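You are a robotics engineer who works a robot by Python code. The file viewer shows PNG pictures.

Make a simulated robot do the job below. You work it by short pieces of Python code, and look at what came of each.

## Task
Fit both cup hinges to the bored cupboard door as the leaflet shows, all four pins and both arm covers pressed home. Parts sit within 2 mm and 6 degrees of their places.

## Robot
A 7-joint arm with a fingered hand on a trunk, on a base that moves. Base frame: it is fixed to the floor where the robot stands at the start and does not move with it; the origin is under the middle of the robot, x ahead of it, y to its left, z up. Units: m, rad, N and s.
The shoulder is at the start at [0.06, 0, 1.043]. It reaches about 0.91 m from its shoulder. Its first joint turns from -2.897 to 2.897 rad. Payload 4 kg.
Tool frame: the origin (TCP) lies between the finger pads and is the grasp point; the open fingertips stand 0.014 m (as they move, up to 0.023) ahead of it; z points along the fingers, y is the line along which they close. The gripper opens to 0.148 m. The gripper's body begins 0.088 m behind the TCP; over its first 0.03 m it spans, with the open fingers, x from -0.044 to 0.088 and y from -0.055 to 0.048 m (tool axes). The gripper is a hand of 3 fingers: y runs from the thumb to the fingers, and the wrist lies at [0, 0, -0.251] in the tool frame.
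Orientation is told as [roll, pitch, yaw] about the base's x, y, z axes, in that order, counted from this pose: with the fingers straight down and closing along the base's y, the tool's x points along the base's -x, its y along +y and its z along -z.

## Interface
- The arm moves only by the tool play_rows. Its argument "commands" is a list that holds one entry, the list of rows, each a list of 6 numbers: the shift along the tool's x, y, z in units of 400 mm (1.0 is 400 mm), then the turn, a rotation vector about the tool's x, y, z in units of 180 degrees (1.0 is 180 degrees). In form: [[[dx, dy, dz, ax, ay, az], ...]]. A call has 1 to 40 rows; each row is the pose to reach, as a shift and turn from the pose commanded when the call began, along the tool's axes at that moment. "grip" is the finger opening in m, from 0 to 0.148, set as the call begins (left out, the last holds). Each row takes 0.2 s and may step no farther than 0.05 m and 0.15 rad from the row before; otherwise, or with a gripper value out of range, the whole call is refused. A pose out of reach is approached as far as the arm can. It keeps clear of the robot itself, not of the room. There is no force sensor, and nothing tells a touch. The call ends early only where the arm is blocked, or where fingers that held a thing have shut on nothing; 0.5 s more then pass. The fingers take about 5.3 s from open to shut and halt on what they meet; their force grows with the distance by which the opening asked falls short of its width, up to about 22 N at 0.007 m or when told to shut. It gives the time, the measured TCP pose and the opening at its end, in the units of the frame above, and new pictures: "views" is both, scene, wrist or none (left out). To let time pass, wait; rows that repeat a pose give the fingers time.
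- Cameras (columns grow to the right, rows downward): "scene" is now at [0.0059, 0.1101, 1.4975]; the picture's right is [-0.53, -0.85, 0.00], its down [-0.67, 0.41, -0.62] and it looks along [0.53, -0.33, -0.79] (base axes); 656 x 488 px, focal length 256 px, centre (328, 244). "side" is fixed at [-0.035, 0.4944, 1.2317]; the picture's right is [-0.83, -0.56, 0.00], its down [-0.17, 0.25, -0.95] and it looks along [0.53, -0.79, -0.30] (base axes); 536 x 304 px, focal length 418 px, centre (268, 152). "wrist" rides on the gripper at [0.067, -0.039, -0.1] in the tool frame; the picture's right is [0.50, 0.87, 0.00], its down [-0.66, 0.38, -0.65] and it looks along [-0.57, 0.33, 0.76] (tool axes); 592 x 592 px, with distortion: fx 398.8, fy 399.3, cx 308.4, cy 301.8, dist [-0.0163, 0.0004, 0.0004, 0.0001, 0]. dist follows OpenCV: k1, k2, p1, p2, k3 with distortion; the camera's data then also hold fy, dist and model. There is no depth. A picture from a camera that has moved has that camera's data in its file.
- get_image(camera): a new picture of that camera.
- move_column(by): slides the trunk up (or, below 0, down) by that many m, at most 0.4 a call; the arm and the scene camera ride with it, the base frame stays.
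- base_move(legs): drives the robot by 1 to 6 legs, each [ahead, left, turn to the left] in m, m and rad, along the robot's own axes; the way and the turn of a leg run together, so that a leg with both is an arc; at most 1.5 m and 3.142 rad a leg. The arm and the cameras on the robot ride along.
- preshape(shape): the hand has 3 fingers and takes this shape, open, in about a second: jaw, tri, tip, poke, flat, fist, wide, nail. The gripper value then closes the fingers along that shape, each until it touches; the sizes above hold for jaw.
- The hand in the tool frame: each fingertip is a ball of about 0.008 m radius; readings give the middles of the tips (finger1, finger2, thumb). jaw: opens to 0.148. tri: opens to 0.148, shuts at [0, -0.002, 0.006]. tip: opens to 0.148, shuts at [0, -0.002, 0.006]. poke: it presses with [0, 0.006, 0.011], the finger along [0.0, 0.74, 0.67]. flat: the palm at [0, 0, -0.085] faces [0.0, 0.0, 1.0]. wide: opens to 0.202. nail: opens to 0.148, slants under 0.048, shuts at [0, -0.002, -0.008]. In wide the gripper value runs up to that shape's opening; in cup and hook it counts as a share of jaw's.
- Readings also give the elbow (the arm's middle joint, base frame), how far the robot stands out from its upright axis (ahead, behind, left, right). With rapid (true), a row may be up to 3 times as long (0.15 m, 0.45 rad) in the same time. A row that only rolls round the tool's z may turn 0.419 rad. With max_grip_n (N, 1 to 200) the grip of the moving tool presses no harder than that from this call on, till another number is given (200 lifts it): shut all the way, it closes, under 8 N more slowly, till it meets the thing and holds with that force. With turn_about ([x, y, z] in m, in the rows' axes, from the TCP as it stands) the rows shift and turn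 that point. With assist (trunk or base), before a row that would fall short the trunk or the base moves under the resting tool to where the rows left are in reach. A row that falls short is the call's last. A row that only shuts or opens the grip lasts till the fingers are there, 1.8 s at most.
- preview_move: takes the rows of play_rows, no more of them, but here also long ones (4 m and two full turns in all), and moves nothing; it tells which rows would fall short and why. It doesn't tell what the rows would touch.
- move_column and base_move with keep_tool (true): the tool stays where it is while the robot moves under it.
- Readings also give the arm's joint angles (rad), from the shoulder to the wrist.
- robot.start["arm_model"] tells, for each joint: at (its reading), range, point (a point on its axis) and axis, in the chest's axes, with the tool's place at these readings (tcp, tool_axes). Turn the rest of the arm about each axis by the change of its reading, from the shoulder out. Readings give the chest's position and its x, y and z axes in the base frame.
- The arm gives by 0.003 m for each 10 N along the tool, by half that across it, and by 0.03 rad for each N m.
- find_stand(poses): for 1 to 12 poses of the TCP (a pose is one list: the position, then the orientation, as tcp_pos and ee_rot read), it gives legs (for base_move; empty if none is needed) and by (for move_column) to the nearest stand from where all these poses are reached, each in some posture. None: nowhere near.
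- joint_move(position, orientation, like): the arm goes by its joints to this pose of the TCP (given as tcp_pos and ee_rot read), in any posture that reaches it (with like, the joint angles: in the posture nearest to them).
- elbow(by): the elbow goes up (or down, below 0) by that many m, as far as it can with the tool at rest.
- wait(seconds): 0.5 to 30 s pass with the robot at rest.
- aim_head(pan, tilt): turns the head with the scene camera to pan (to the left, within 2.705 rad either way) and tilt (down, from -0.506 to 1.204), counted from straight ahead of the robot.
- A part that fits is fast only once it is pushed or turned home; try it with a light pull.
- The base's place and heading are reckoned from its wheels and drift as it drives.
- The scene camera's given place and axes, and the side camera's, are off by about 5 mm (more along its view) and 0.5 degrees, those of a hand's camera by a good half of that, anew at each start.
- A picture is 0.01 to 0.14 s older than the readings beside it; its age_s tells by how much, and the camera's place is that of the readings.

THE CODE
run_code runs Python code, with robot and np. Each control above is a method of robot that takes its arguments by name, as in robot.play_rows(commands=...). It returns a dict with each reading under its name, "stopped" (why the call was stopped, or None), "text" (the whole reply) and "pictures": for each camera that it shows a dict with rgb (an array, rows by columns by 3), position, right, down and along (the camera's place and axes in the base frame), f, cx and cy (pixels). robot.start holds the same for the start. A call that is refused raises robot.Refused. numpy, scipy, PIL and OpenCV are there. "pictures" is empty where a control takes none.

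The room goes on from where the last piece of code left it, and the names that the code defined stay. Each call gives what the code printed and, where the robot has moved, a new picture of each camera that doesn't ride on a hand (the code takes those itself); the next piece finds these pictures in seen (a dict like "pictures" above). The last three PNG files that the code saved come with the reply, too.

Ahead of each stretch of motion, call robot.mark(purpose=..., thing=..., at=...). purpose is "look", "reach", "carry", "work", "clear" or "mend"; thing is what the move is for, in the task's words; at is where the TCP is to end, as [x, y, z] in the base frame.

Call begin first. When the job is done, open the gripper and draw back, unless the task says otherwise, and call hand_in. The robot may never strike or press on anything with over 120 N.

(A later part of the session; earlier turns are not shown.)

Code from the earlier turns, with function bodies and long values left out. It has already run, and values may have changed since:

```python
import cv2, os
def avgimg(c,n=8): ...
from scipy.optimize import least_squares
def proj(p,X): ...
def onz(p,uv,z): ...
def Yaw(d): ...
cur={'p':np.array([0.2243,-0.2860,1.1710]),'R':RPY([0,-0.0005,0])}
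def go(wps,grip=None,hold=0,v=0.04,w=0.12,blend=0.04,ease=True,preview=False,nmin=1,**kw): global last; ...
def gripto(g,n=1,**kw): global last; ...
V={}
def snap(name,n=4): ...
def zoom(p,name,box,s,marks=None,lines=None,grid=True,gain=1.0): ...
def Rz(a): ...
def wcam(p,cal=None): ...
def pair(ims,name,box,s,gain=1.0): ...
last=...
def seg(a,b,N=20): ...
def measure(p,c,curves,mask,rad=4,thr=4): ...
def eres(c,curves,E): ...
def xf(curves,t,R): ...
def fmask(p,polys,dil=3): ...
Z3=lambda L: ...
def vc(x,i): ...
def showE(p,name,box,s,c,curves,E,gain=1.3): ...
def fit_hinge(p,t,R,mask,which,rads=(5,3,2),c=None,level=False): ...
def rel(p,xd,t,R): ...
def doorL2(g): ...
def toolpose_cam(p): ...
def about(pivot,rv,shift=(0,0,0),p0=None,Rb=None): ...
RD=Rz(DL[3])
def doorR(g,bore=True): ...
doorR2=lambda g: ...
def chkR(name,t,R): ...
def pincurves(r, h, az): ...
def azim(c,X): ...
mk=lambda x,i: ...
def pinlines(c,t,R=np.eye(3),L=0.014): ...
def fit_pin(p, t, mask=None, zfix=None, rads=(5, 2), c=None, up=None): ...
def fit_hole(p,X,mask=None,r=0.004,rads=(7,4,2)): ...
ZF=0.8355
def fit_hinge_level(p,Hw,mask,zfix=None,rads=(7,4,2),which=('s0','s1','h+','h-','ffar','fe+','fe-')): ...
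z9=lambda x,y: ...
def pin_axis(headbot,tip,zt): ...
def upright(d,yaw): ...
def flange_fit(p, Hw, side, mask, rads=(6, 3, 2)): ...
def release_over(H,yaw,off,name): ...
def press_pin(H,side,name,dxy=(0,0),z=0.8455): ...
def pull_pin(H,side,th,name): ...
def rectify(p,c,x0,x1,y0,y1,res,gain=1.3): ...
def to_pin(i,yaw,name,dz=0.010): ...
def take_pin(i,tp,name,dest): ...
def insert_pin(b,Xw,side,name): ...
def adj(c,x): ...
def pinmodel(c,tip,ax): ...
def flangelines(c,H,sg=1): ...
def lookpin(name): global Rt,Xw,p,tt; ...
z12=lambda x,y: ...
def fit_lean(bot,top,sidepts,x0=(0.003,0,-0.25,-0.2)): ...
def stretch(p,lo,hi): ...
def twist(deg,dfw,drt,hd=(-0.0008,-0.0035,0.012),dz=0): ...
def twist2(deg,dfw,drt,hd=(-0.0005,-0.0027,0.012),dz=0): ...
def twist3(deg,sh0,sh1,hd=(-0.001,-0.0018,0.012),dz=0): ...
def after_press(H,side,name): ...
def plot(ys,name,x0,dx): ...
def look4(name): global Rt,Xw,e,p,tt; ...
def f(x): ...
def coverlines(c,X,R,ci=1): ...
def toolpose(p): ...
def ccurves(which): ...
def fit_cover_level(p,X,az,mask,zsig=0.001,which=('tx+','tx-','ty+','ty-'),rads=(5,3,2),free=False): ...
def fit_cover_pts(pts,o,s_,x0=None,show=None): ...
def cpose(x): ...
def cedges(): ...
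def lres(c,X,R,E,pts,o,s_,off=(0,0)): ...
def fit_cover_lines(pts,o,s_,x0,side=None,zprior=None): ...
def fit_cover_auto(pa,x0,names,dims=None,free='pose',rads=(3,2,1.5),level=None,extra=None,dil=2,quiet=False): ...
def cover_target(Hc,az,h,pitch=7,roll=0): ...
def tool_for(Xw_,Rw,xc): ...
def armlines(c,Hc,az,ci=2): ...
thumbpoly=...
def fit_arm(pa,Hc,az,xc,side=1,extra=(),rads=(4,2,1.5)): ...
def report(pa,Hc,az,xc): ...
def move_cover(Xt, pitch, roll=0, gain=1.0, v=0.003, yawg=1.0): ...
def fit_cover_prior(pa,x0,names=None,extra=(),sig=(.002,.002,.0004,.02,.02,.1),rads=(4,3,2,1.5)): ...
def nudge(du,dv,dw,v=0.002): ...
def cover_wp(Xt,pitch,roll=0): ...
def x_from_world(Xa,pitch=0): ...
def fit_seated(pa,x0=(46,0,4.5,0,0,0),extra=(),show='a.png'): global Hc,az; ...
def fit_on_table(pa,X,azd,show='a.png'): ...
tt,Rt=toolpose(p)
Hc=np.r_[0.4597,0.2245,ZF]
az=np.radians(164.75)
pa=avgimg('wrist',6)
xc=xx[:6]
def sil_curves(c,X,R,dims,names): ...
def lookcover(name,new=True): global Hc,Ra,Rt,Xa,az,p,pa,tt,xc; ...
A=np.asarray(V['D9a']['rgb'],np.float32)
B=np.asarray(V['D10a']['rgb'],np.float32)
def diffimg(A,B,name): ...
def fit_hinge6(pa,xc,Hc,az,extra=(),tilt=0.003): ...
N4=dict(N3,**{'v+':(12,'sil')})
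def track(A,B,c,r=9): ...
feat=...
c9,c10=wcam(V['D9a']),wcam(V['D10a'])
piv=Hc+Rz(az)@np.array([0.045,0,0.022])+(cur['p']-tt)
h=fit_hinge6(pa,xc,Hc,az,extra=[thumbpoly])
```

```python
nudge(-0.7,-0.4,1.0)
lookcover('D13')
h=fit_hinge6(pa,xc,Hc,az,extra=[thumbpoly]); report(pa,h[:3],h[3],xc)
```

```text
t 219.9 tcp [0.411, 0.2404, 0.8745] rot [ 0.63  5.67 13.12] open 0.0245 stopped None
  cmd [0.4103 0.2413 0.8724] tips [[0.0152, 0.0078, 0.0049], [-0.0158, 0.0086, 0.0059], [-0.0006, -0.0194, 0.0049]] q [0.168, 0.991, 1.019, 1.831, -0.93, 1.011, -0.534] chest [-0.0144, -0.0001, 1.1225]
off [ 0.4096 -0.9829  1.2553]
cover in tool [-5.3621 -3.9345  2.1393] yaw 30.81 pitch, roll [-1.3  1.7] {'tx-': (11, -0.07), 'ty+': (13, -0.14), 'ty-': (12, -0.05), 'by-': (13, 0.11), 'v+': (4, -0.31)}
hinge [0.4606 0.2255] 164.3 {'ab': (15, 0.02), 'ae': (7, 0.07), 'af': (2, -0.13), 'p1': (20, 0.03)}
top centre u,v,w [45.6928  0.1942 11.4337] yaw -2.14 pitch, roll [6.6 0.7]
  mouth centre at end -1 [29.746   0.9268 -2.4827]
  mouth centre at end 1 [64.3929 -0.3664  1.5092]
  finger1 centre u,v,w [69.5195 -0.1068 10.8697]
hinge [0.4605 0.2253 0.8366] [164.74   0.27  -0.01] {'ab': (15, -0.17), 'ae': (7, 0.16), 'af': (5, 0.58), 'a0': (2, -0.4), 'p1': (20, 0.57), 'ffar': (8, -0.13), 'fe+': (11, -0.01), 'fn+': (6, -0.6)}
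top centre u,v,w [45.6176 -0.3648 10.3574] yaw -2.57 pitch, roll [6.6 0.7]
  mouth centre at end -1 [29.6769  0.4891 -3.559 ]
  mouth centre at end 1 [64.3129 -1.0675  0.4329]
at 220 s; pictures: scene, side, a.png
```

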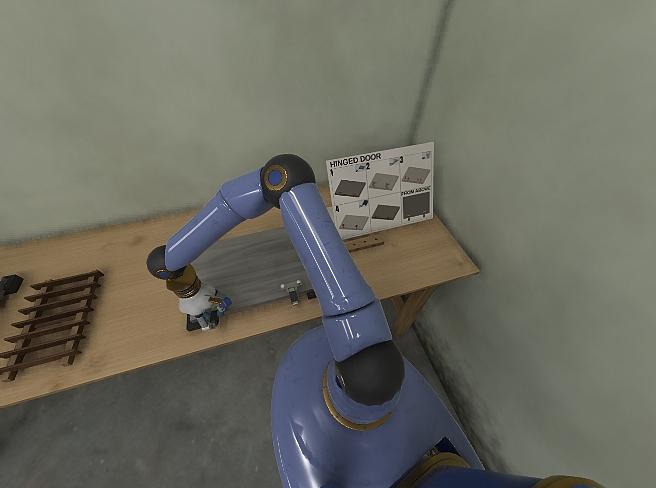

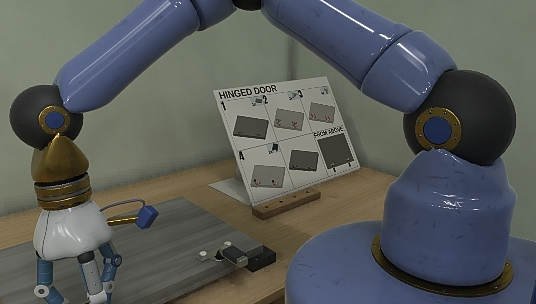

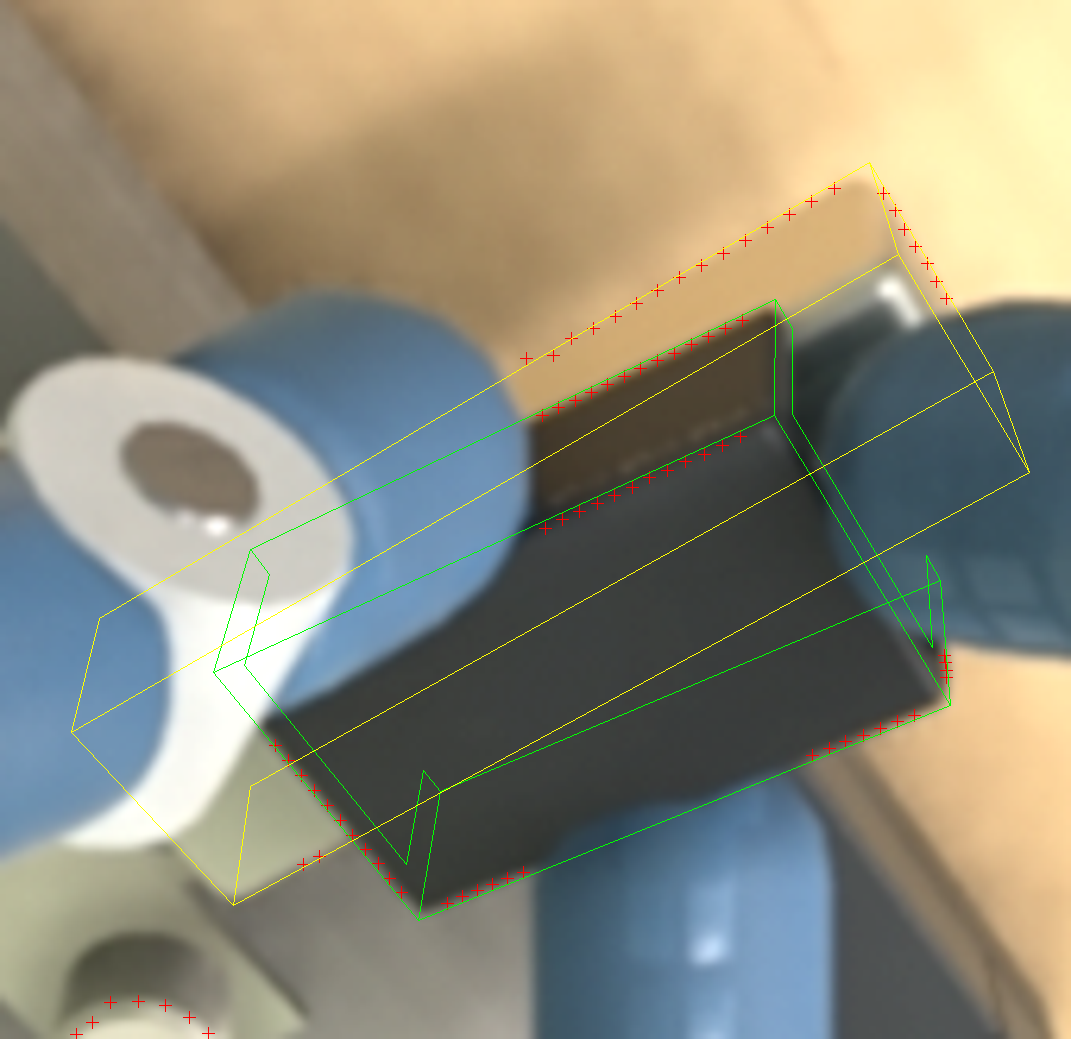

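```python
robot.mark(purpose="clear",thing="let the second cover settle on the arm",at=list(map(float,cur['p'])))
gripto(0.040,1)
p=snap('D14'); pa=avgimg('wrist',8); pa['r']=p['r']; V['D14a']=pa; tt,Rt=toolpose(p); print('off',(tt-cur['p'])*1000)
N3={'tx-':(14,'sil'),'ty+':(30,'sil'),'ty-':(30,'top'),'by-':(30,'sil')}
zoom(pa,'b.png',(200,160,370,325),6.3,gain=1.5)
y,xs=fit_seated(pa)
```

```text
t 221.1 tcp [0.411, 0.2405, 0.8745] rot [ 0.63  5.67 13.12] open 0.0403 stopped None
  cmd [0.4103 0.2413 0.8724] tips [[0.0224, 0.0132, 0.0048], [-0.024, 0.0142, 0.0067], [0.0005, -0.0282, 0.006]] q [0.168, 0.991, 1.019, 1.833, -0.932, 1.009, -0.534] chest [-0.0144, -0.0002, 1.1226]
off [ 0.2222 -0.8266  1.0212]
hinge [0.46   0.2249] 163.71 {'ab': (5, 0.11), 'ae': (9, 0.71), 'af': (9, -0.01), 'a0': (10, -0.35)}
cover u,v,w [46.0221  0.2916  4.8214] yaw,pitch,roll [ 0.1917 -0.8086 -1.2233] {'tx-': (14, -0.3), 'ty+': (30, 0.28), 'ty-': (30, -0.12), 'by-': (21, -0.45), 'v+': (8, -1.2), 'v-i': (5, -0.24)} in tool [-5.2158 -4.1471  8.5659]
at 221 s; pictures: scene, side, b.png, a.png
```

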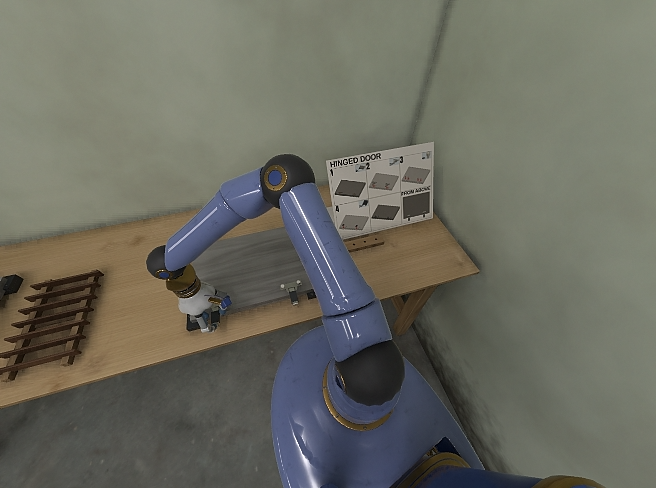

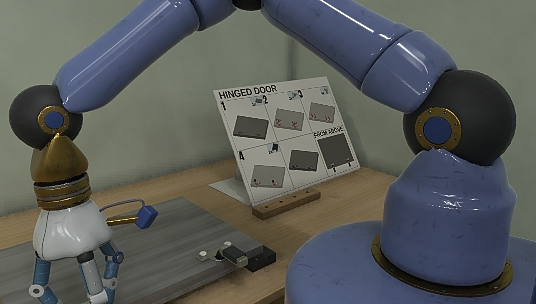

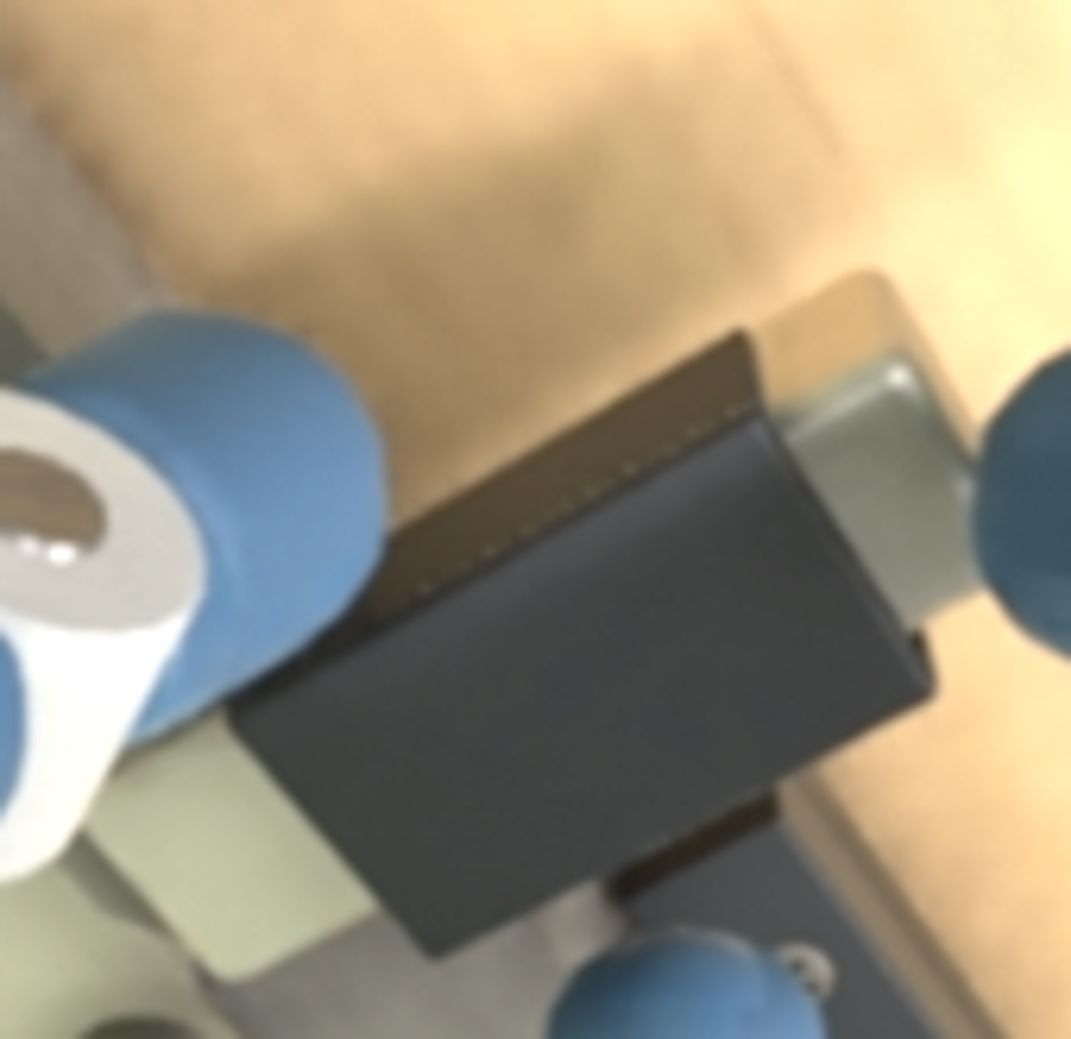

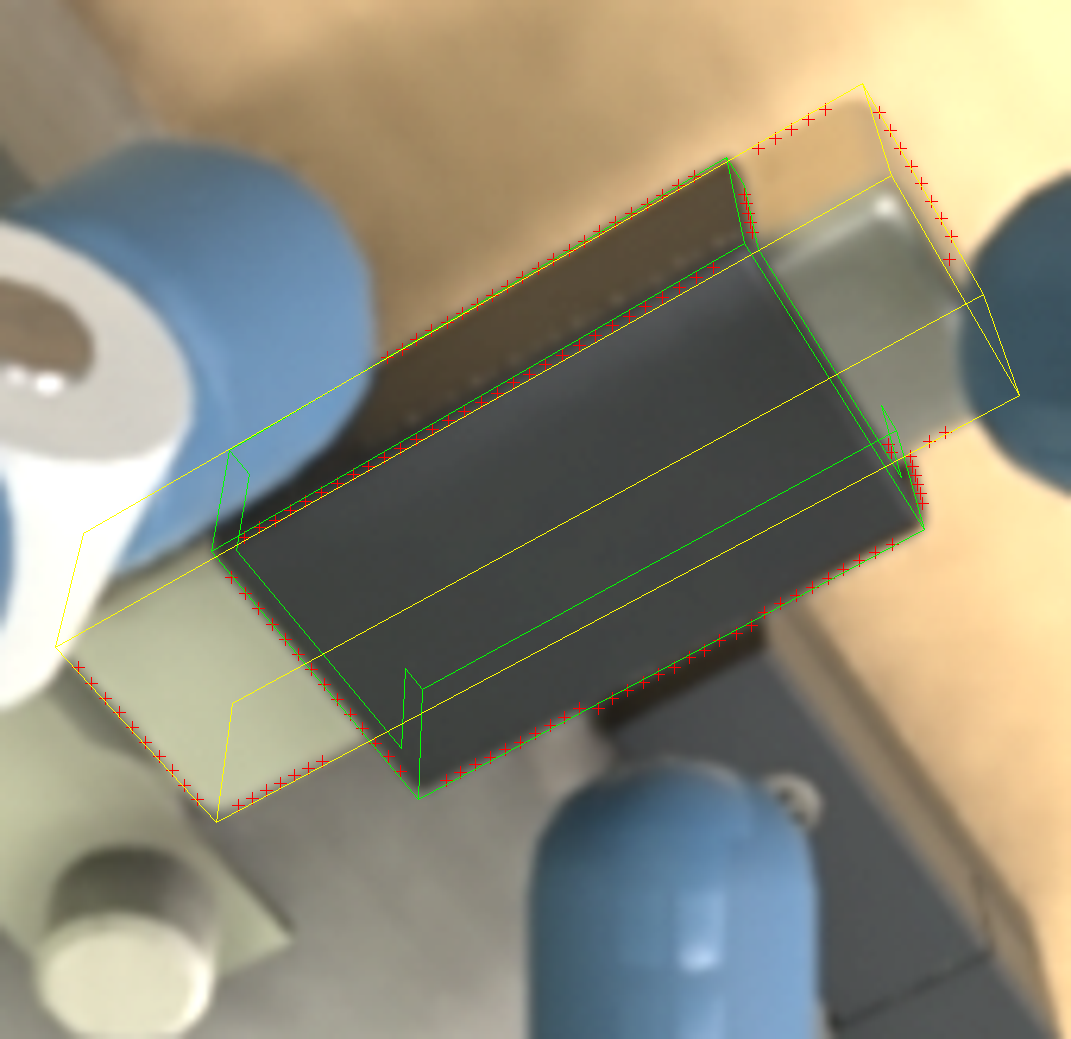

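```python
Cc=Hc+Rz(az)@np.array([0.046,0,0.027])
robot.mark(purpose="work",thing="press the second arm cover home",at=list(map(float,Cc+[0,0,0.014])))
q=Cc[:2]+[0.0,0.0005]
go([(cur['p']+[0,0,0.009],cur['R']),(np.r_[q,0.8845],Yaw(14.5))],v=0.008,w=0.08,ease=False,blend=0.004)
gripto(0.0,1,max_grip_n=200)
q=q+RD[:2,1]*0.0006
go([(np.r_[q,0.8688],Yaw(14.5))],v=0.004,ease=False)
p=snap('D15'); pa=avgimg('wrist',8); pa['r']=p['r']; V['D15a']=pa; tt,Rt=toolpose(p); print('tcp over arm top',(tt[2]-ZF-0.024)*1000,'short',(tt-cur['p'])*1000)
pair([V['C11a'],pa],'a.png',(215,170,395,340),4,1.5)
```

```text
t 222.2 tcp [0.4165, 0.2381, 0.8856] rot [ 0.11  0.4  14.61] open 0.0407 stopped None
  cmd [0.4158 0.2383 0.8845] tips [[0.0247, 0.0132, 0.0053], [-0.024, 0.0142, 0.0067], [0.0005, -0.0282, 0.006]] q [0.19, 0.929, 1.035, 1.906, -1.005, 0.949, -0.482] chest [-0.0143, -0.0003, 1.123]
t 224.5 tcp [0.4165, 0.2384, 0.8861] rot [ 0.11  0.4  14.5 ] open 0.0 stopped None
  cmd [0.4158 0.2383 0.8845] tips [[0.007, 0.0041, 0.0057], [-0.0054, 0.0042, 0.0071], [0.0005, -0.0067, 0.0073]] q [0.19, 0.929, 1.035, 1.904, -1.004, 0.951, -0.482] chest [-0.0144, -0.0002, 1.123]
t 225.7 tcp [0.4157, 0.2383, 0.8781] rot [-0.06 -0.46 14.55] open 0.0 stopped None
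  cmd [0.4156 0.2377 0.8688] tips [[0.0061, 0.0026, 0.0055], [-0.004, 0.0035, 0.0053], [-0.0003, -0.0051, 0.0061]] q [0.175, 0.932, 1.011, 1.916, -1.03, 0.922, -0.456] chest [-0.016, -0.0006, 1.1224]
tcp over arm top 17.45762392604635 short [0.8109 1.3978 8.1576]
at 226 s; pictures: scene, side, a.png
```

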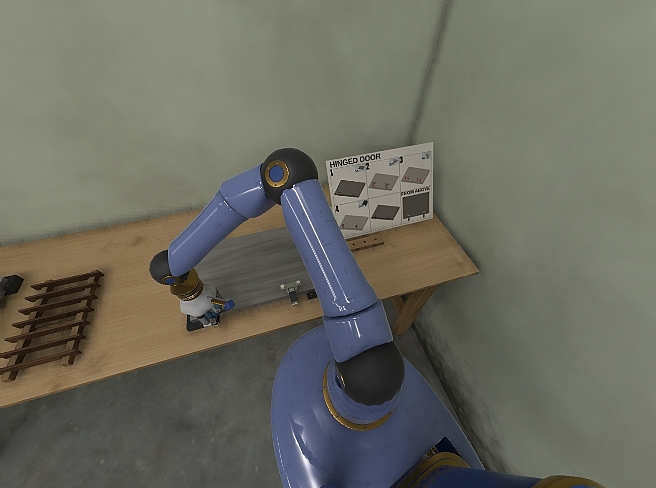

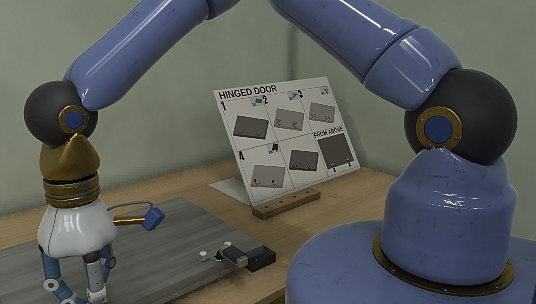

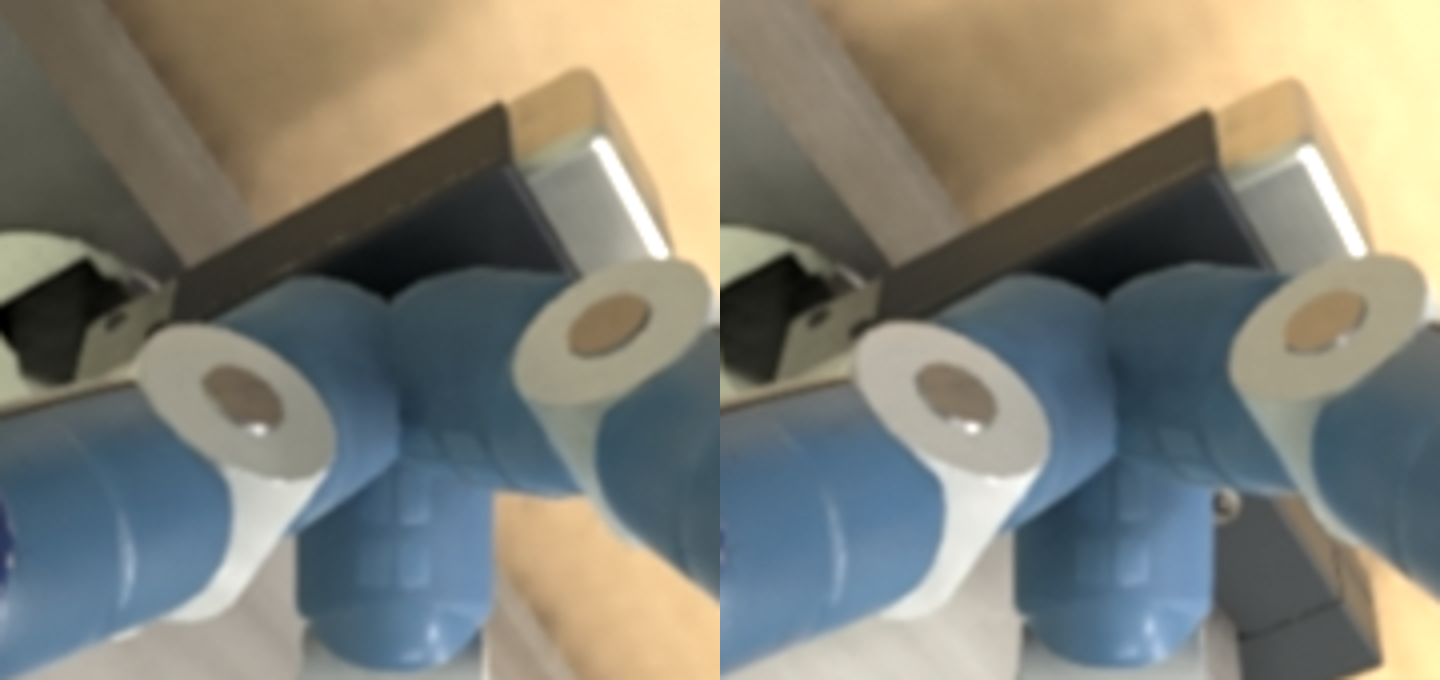

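```python
q2=(Hc+RD@np.array([0.057,0,0]))[:2]
robot.mark(purpose="work",thing="light pull on the second arm cover",at=[float(q2[0]),float(q2[1]),0.870])
go([(np.r_[q,0.8815],Yaw(14.5))],v=0.007,ease=False)
if last['stopped']:
    p=snap('tmp'); cur['p'],cur['R']=toolpose(p)
go([(np.r_[q2,0.882],Yaw(14.7))],v=0.0016,ease=False,grip=0.044)
p=snap('D16'); pa=avgimg('wrist',8); pa['r']=p['r']; V['D16a']=pa; tt,Rt=toolpose(p)
y,xs=fit_seated(pa,(46,0,3,0,0,0))
for f_ in last['fingertips']: print('tip u,v,w',(RD.T@(tt+Rt@np.array(f_)-Hc)-[0,0,0.024])*1000)
print('tcp in door frame',(RD.T@(tt-Hc)-[0,0,0.024])*1000)
h=fit_hinge6(pa,xs,Hc,az,tilt=0.2)
```

```text
t 226.6 tcp [0.4157, 0.2372, 0.8816] rot [-0.06 -0.06 14.5 ] open 0.0 stopped None
  cmd [0.4156 0.2377 0.8815] tips [[0.0061, 0.0026, 0.0055], [-0.004, 0.0035, 0.0053], [-0.0003, -0.0051, 0.0061]] q [0.182, 0.923, 1.021, 1.915, -1.012, 0.932, -0.469] chest [-0.015, 0.0002, 1.1231]
t 228.3 tcp [0.4042, 0.2411, 0.8838] rot [-0.06 -0.06 14.5 ] open 0.0433 stopped None
  cmd [0.405  0.2399 0.882 ] tips [[0.026, 0.0144, 0.0061], [-0.0261, 0.0142, 0.0058], [0.0, -0.0297, 0.0057]] q [0.176, 0.909, 1.023, 1.944, -1.012, 0.918, -0.442] chest [-0.0151, 0.0002, 1.1233]
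hinge [0.4595 0.2262] 163.76 {'ab': (5, 0.24), 'ae': (10, 0.26), 'af': (11, -0.05), 'a0': (10, -0.44)}
cover u,v,w [45.9779  0.2099  3.5527] yaw,pitch,roll [ 0.1627 -0.909  -0.3881] {'tx-': (13, -0.25), 'ty+': (30, 0.24), 'ty-': (23, -0.1), 'by-': (22, -0.34), 'v+': (6, -0.99), 'v-i': (5, -0.08)} in tool [-9.5951 -4.3533 19.1799]
tip u,v,w [86.2046  0.8048 16.5686]
tip u,v,w [ 40.8776 -24.8831  16.9363]
tip u,v,w [41.7442 26.1823 17.0443]
tcp in door frame [56.4958  0.3985 22.716 ]
hinge [0.4595 0.2261 0.836 ] [164.12   1.11   0.23] {'ab': (4, 0.03), 'ae': (10, 0.1), 'af': (10, 0.8), 'a0': (12, -0.07), 'p1': (20, 0.0), 'ffar': (13, -0.17), 'fe+': (12, -0.11), 'fn+': (8, -0.18)}
at 228 s; pictures: scene, side, a.png
```

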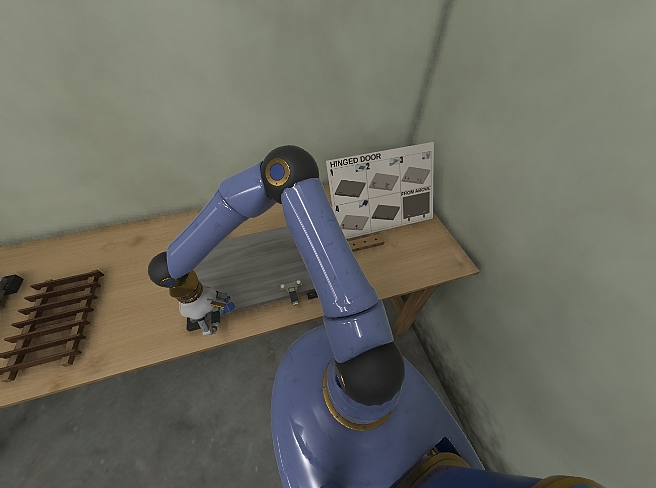

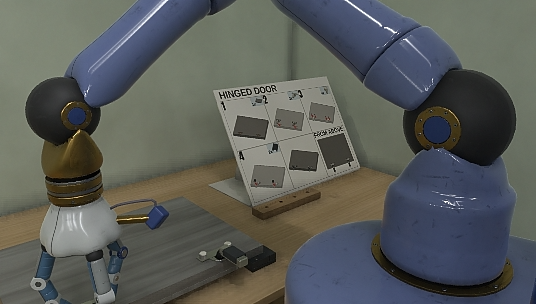

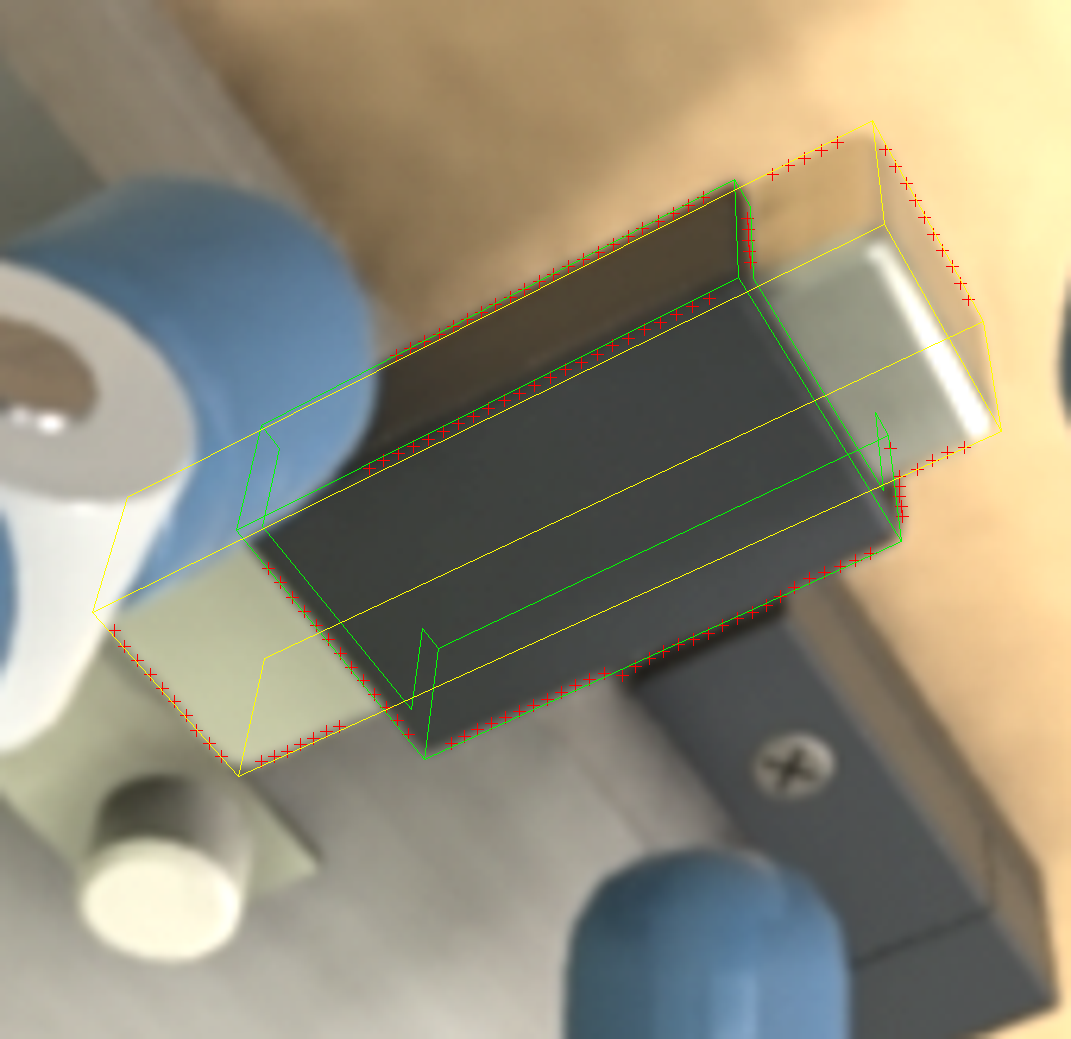

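```python
nudge(0.3,-0.2,-16.2,v=0.007)
gripto(0.0,2,max_grip_n=3)
p0=snap('D17'); t0=toolpose(p0)[0]
for f_ in last['fingertips']: print('tip u,v,w',(RD.T@(t0+Rt@np.array(f_)-Hc)-[0,0,0.024])*1000)
nudge(0,0,2.6,v=0.0013)
p=snap('D18'); pa=avgimg('wrist',8); pa['r']=p['r']; V['D18a']=pa; tt,Rt=toolpose(p); print('rose',(tt-t0)*1000)
for f_ in last['fingertips']: print('tip u,v,w',(RD.T@(tt+Rt@np.array(f_)-Hc)-[0,0,0.024])*1000)
pair([p0,p],'b.png',(200,180,370,350),4,1.6)
y,xs=fit_seated(pa,(46,0,3,0,0,0),extra=[thumbpoly])
```

```text
t 229.3 tcp [0.4045, 0.2377, 0.8667] rot [-0.06  0.   14.5 ] open 0.0433 stopped None
  cmd [0.4047 0.2401 0.8658] tips [[0.026, 0.0144, 0.0061], [-0.0261, 0.0142, 0.0058], [0.0, -0.0297, 0.0057]] q [0.168, 0.946, 1.004, 1.95, -1.061, 0.901, -0.412] chest [-0.0151, 0.0003, 1.1235]
t 230.8 tcp [0.4042, 0.238, 0.8667] rot [-0.06  0.   14.5 ] open 0.0234 stopped None
  cmd [0.4047 0.2401 0.8658] tips [[0.0168, 0.0088, 0.0054], [-0.0171, 0.0096, 0.006], [-0.0003, -0.0199, 0.0065]] q [0.166, 0.946, 1.002, 1.95, -1.061, 0.901, -0.41] chest [-0.0151, 0.0002, 1.1235]
tip u,v,w [75.9924  3.0155  0.2661]
tip u,v,w [ 46.9598 -14.5062  -0.2907]
tip u,v,w [46.8999 19.4422 -0.7843]
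t 231.4 tcp [0.4037, 0.2386, 0.8675] rot [-0.06  0.   14.5 ] open 0.0235 stopped None
  cmd [0.4047 0.2401 0.8684] tips [[0.0168, 0.0088, 0.0054], [-0.0171, 0.0096, 0.006], [-0.0003, -0.0199, 0.0065]] q [0.166, 0.944, 1.005, 1.948, -1.056, 0.904, -0.414] chest [-0.015, 0.0002, 1.1234]
rose [-0.0569  0.5344  1.2328]
tip u,v,w [76.2006  2.5175  1.5442]
tip u,v,w [ 47.1672 -14.9998   0.9025]
tip u,v,w [47.1129 18.949   0.4407]
hinge [0.4601 0.2232] 160.5 {'ab': (4, -0.04), 'ae': (1, -0.74), 'af': (10, -0.05), 'a0': (6, 0.12)}
cover u,v,w [45.5923  0.0271  3.0168] yaw,pitch,roll [-0.0961  1.5075  1.7986] {'tx-': (10, -0.47), 'ty+': (11, -0.45), 'ty-': (0, 0), 'by-': (1, 1.39), 'v+': (7, -0.46), 'v-i': (5, -0.02)} in tool [-12.5616  -4.3341   3.8997]
at 231 s; pictures: scene, side, b.png, a.png
```

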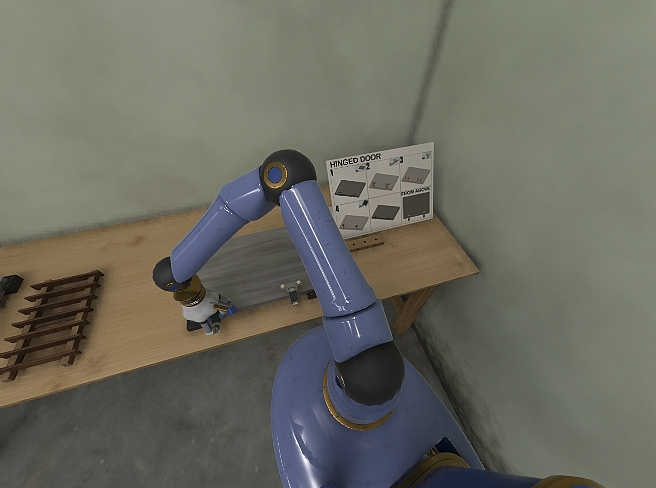

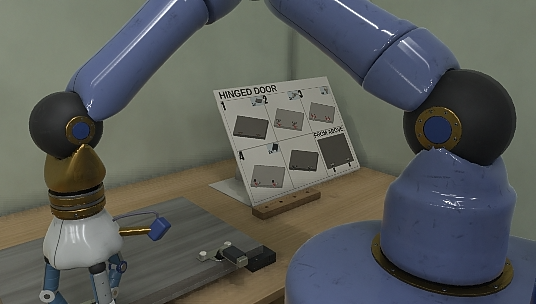

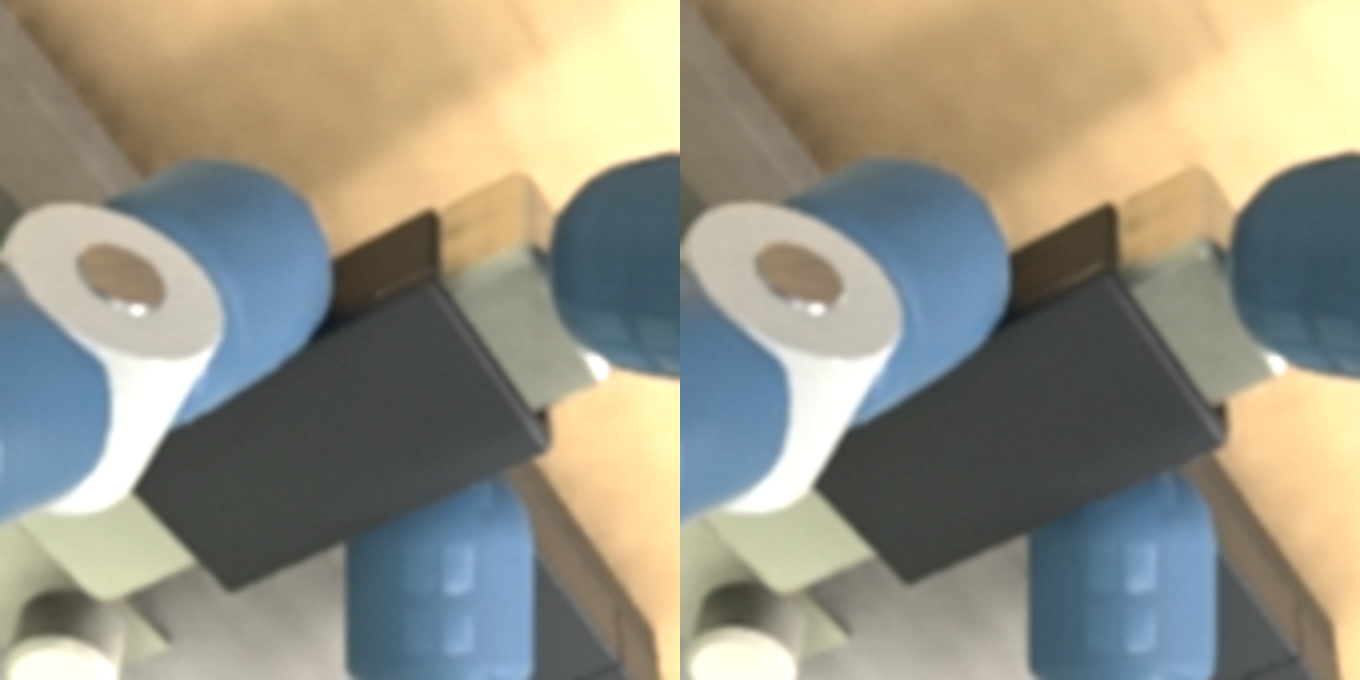

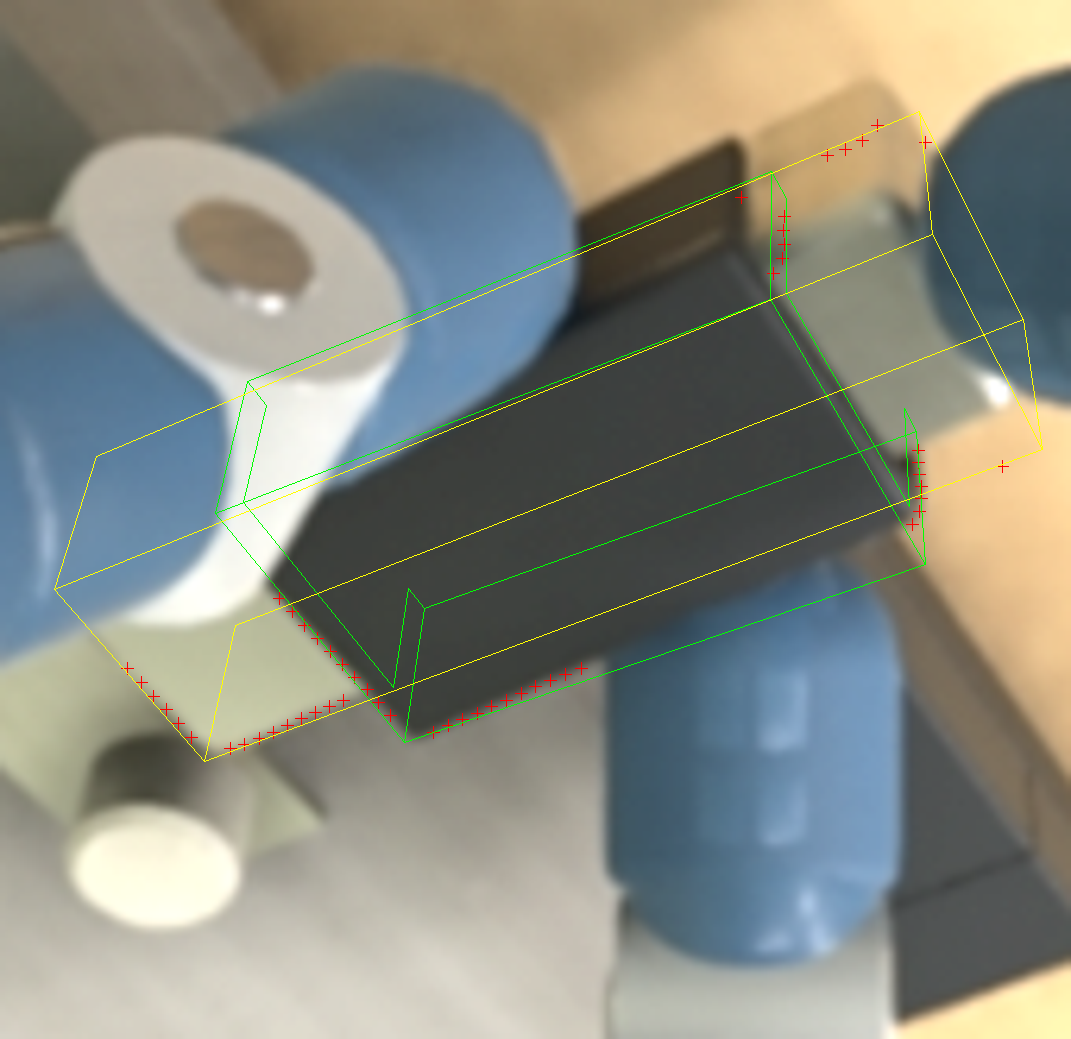

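```python
A=np.asarray(p0['rgb'],np.float32); B=np.asarray(pa['rgb'],np.float32)
for k,c_ in {'cover inner corner':(258,326),'arm inner corner':(227,329),'cover outer corner':(336,290),'cover wall corner':(308,233),'arm outer corner':(330,224),'door edge':(215,196)}.items(): print(k,track(A,B,c_,5).round(1))
Hc=np.r_[0.4595,0.2250,ZF]; az=np.radians(165.3)
y,xs=fit_seated(pa,(46,0,3,0,0,0),extra=[thumbpoly]); y,xs=fit_seated(pa,(46,0,3,0,0,0),extra=[thumbpoly]); h=fit_hinge6(pa,xs,Hc,az,extra=[thumbpoly])
def door_az(pa,Hc):
    c=wcam(pa); x=np.array([0.0225,np.radians(164.75)])
    mk=lambda x:{'e':np.r_[Hc[:2],0.8337]+seg([x[0],.035,0],[x[0],.11,0],40)@Rz(x[1]).T}
    for rad in(7,3,1.5):
        E=measure(pa,c,mk(x),fmask(pa,[],3),rad,thr=0.6); s=least_squares(lambda x:eres(c,mk(x),E)/0.3,x,loss='soft_l1',x_scale=[1e-3,.01]); x=s.x
    print('door edge u',x[0]*1000,'heading',np.degrees(x[1]).round(2),'n',len(s.fun),'mad',np.median(abs(s.fun)).round(2)); return x
door_az(pa,Hc); door_az(V['D16a'],np.array([0.4595,0.2262])); door_az(V['D8a'],np.array([0.4598,0.2245])); door_az(V['C12a'],np.array([0.3987,0.0028]))
```

```text
cover inner corner [-0.7 -1.9]
arm inner corner [-0.3 -1.9]
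cover outer corner [-0.7 -1.6]
cover wall corner [-0.6 -1.5]
arm outer corner [-0.7 -1.7]
door edge [1.5 0.3]
hinge [0.4605 0.2246] 164.6 {'ab': (4, 0.13), 'ae': (4, 0.25), 'af': (11, -0.06), 'a0': (6, -0.2)}
cover u,v,w [46.0669  0.0846  3.2965] yaw,pitch,roll [ 0.3628 -0.9158 -0.6792] {'tx-': (9, -0.27), 'ty+': (15, -0.04), 'ty-': (8, -0.13), 'by-': (8, -0.12), 'v+': (6, -1.03), 'v-i': (5, 0.11)} in tool [-11.1722  -5.7272   3.6224]
hinge [0.4605 0.2246] 164.58 {'ab': (5, 0.16), 'ae': (4, 0.24), 'af': (11, -0.08), 'a0': (6, -0.2)}
cover u,v,w [46.0686  0.0843  3.3002] yaw,pitch,roll [ 0.3772 -0.915  -0.6792] {'tx-': (9, -0.27), 'ty+': (15, -0.04), 'ty-': (8, -0.13), 'by-': (8, -0.12), 'v+': (6, -1.03), 'v-i': (5, 0.11)} in tool [-11.1695  -5.7287   3.6188]
hinge [0.4605 0.225  0.8353] [165.21   0.36  -0.29] {'ab': (4, -0.17), 'ae': (4, 0.45), 'af': (10, 0.47), 'a0': (8, -0.35), 'p1': (20, 0.12), 'ffar': (7, -0.06), 'fe+': (9, -0.1), 'fn+': (5, -0.87)}
door edge u 23.086944009800558 heading 164.86 n 38 mad 0.24
door edge u 22.130775415864463 heading 164.89 n 37 mad 0.19
door edge u 22.016341211564942 heading 164.84 n 39 mad 0.22
door edge u 22.133492788172006 heading 164.84 n 30 mad 0.09
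at 231 s; pictures: a.png
```

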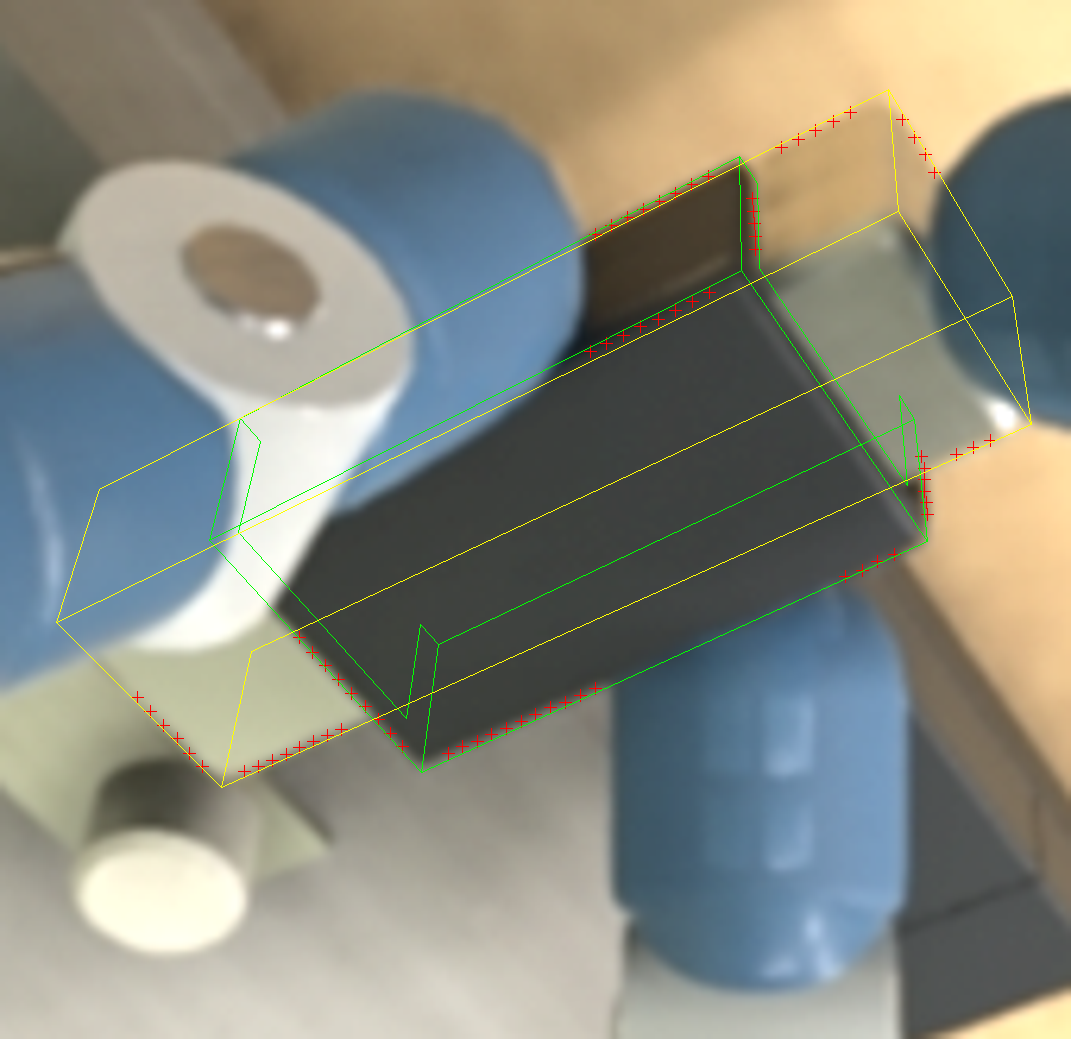

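```python
endp=np.array([0.385,0.13,1.0])
robot.mark(purpose="clear",thing="let go and draw back from the door",at=list(map(float,endp)))
go([(cur['p']-[0,0,0.0008],cur['R'])],grip=0.07,max_grip_n=200,hold=3,ease=False)
go([(cur['p']+[0,0,0.03],cur['R'])],v=0.012,ease=False)
p=snap('E1'); pa=avgimg('wrist',8); pa['r']=p['r']; V['E1a']=pa; tt,Rt=toolpose(p)
Hc=np.r_[0.4598,0.2250,ZF]; az=np.radians(164.8)
y,xs=fit_seated(pa,(46,0,3,0,0,0)); y,xs=fit_seated(pa,(46,0,3,0,0,0)); h=fit_hinge6(pa,xs,Hc,az,tilt=0.2); door_az(pa,Hc)
zoom(pa,'b.png',(110,130,400,370),3.7,gain=1.3)
```

```text
t 233.6 tcp [0.4049, 0.2397, 0.868] rot [-0.06  0.   14.5 ] open 0.068 stopped None
  cmd [0.4047 0.2401 0.8676] tips [[0.0375, 0.0216, 0.0065], [-0.037, 0.0206, 0.0058], [0.0002, -0.0433, 0.007]] q [0.166, 0.942, 1.005, 1.946, -1.056, 0.904, -0.414] chest [-0.015, 0.0002, 1.1235]
t 234.6 tcp [0.4024, 0.2387, 0.8972] rot [-0.06 -0.06 14.5 ] open 0.068 stopped None
  cmd [0.4047 0.2401 0.8976] tips [[0.0375, 0.0216, 0.0065], [-0.037, 0.0206, 0.0058], [0.0002, -0.0433, 0.007]] q [0.201, 0.888, 1.061, 1.946, -0.99, 0.948, -0.454] chest [-0.015, 0.0002, 1.1235]
hinge [0.461  0.2244] 164.67 {'ab': (4, 0.17), 'ae': (10, 0.15), 'af': (11, -0.04), 'a0': (10, -0.18)}
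cover u,v,w [45.9405  0.2026  3.6212] yaw,pitch,roll [ 0.1773 -0.4468 -0.1264] {'tx-': (14, -0.16), 'ty+': (30, 0.17), 'ty-': (30, -0.07), 'by-': (30, -0.23), 'v+': (6, -1.03), 'v-i': (5, 0.01)} in tool [-11.1719  -5.6716  33.8426]
hinge [0.461  0.2244] 164.61 {'ab': (4, 0.27), 'ae': (10, 0.16), 'af': (11, -0.06), 'a0': (10, -0.18)}
cover u,v,w [45.9294  0.2049  3.5845] yaw,pitch,roll [ 0.2182 -0.4909 -0.1284] {'tx-': (14, -0.16), 'ty+': (30, 0.18), 'ty-': (30, -0.07), 'by-': (30, -0.23), 'v+': (6, -1.04), 'v-i': (5, 0.01)} in tool [-11.1901  -5.6624  33.8793]
hinge [0.4608 0.2242 0.836 ] [165.05   1.46   0.06] {'ab': (4, -0.09), 'ae': (10, -0.04), 'af': (11, 0.74), 'a0': (12, 0.01), 'p1': (20, -0.18), 'ffar': (25, -0.2), 'fe+': (6, 0.44), 'fn+': (0, 0)}
door edge u 22.72763363849862 heading 164.86 n 37 mad 0.27
at 235 s; pictures: scene, side, a.png, b.png
```

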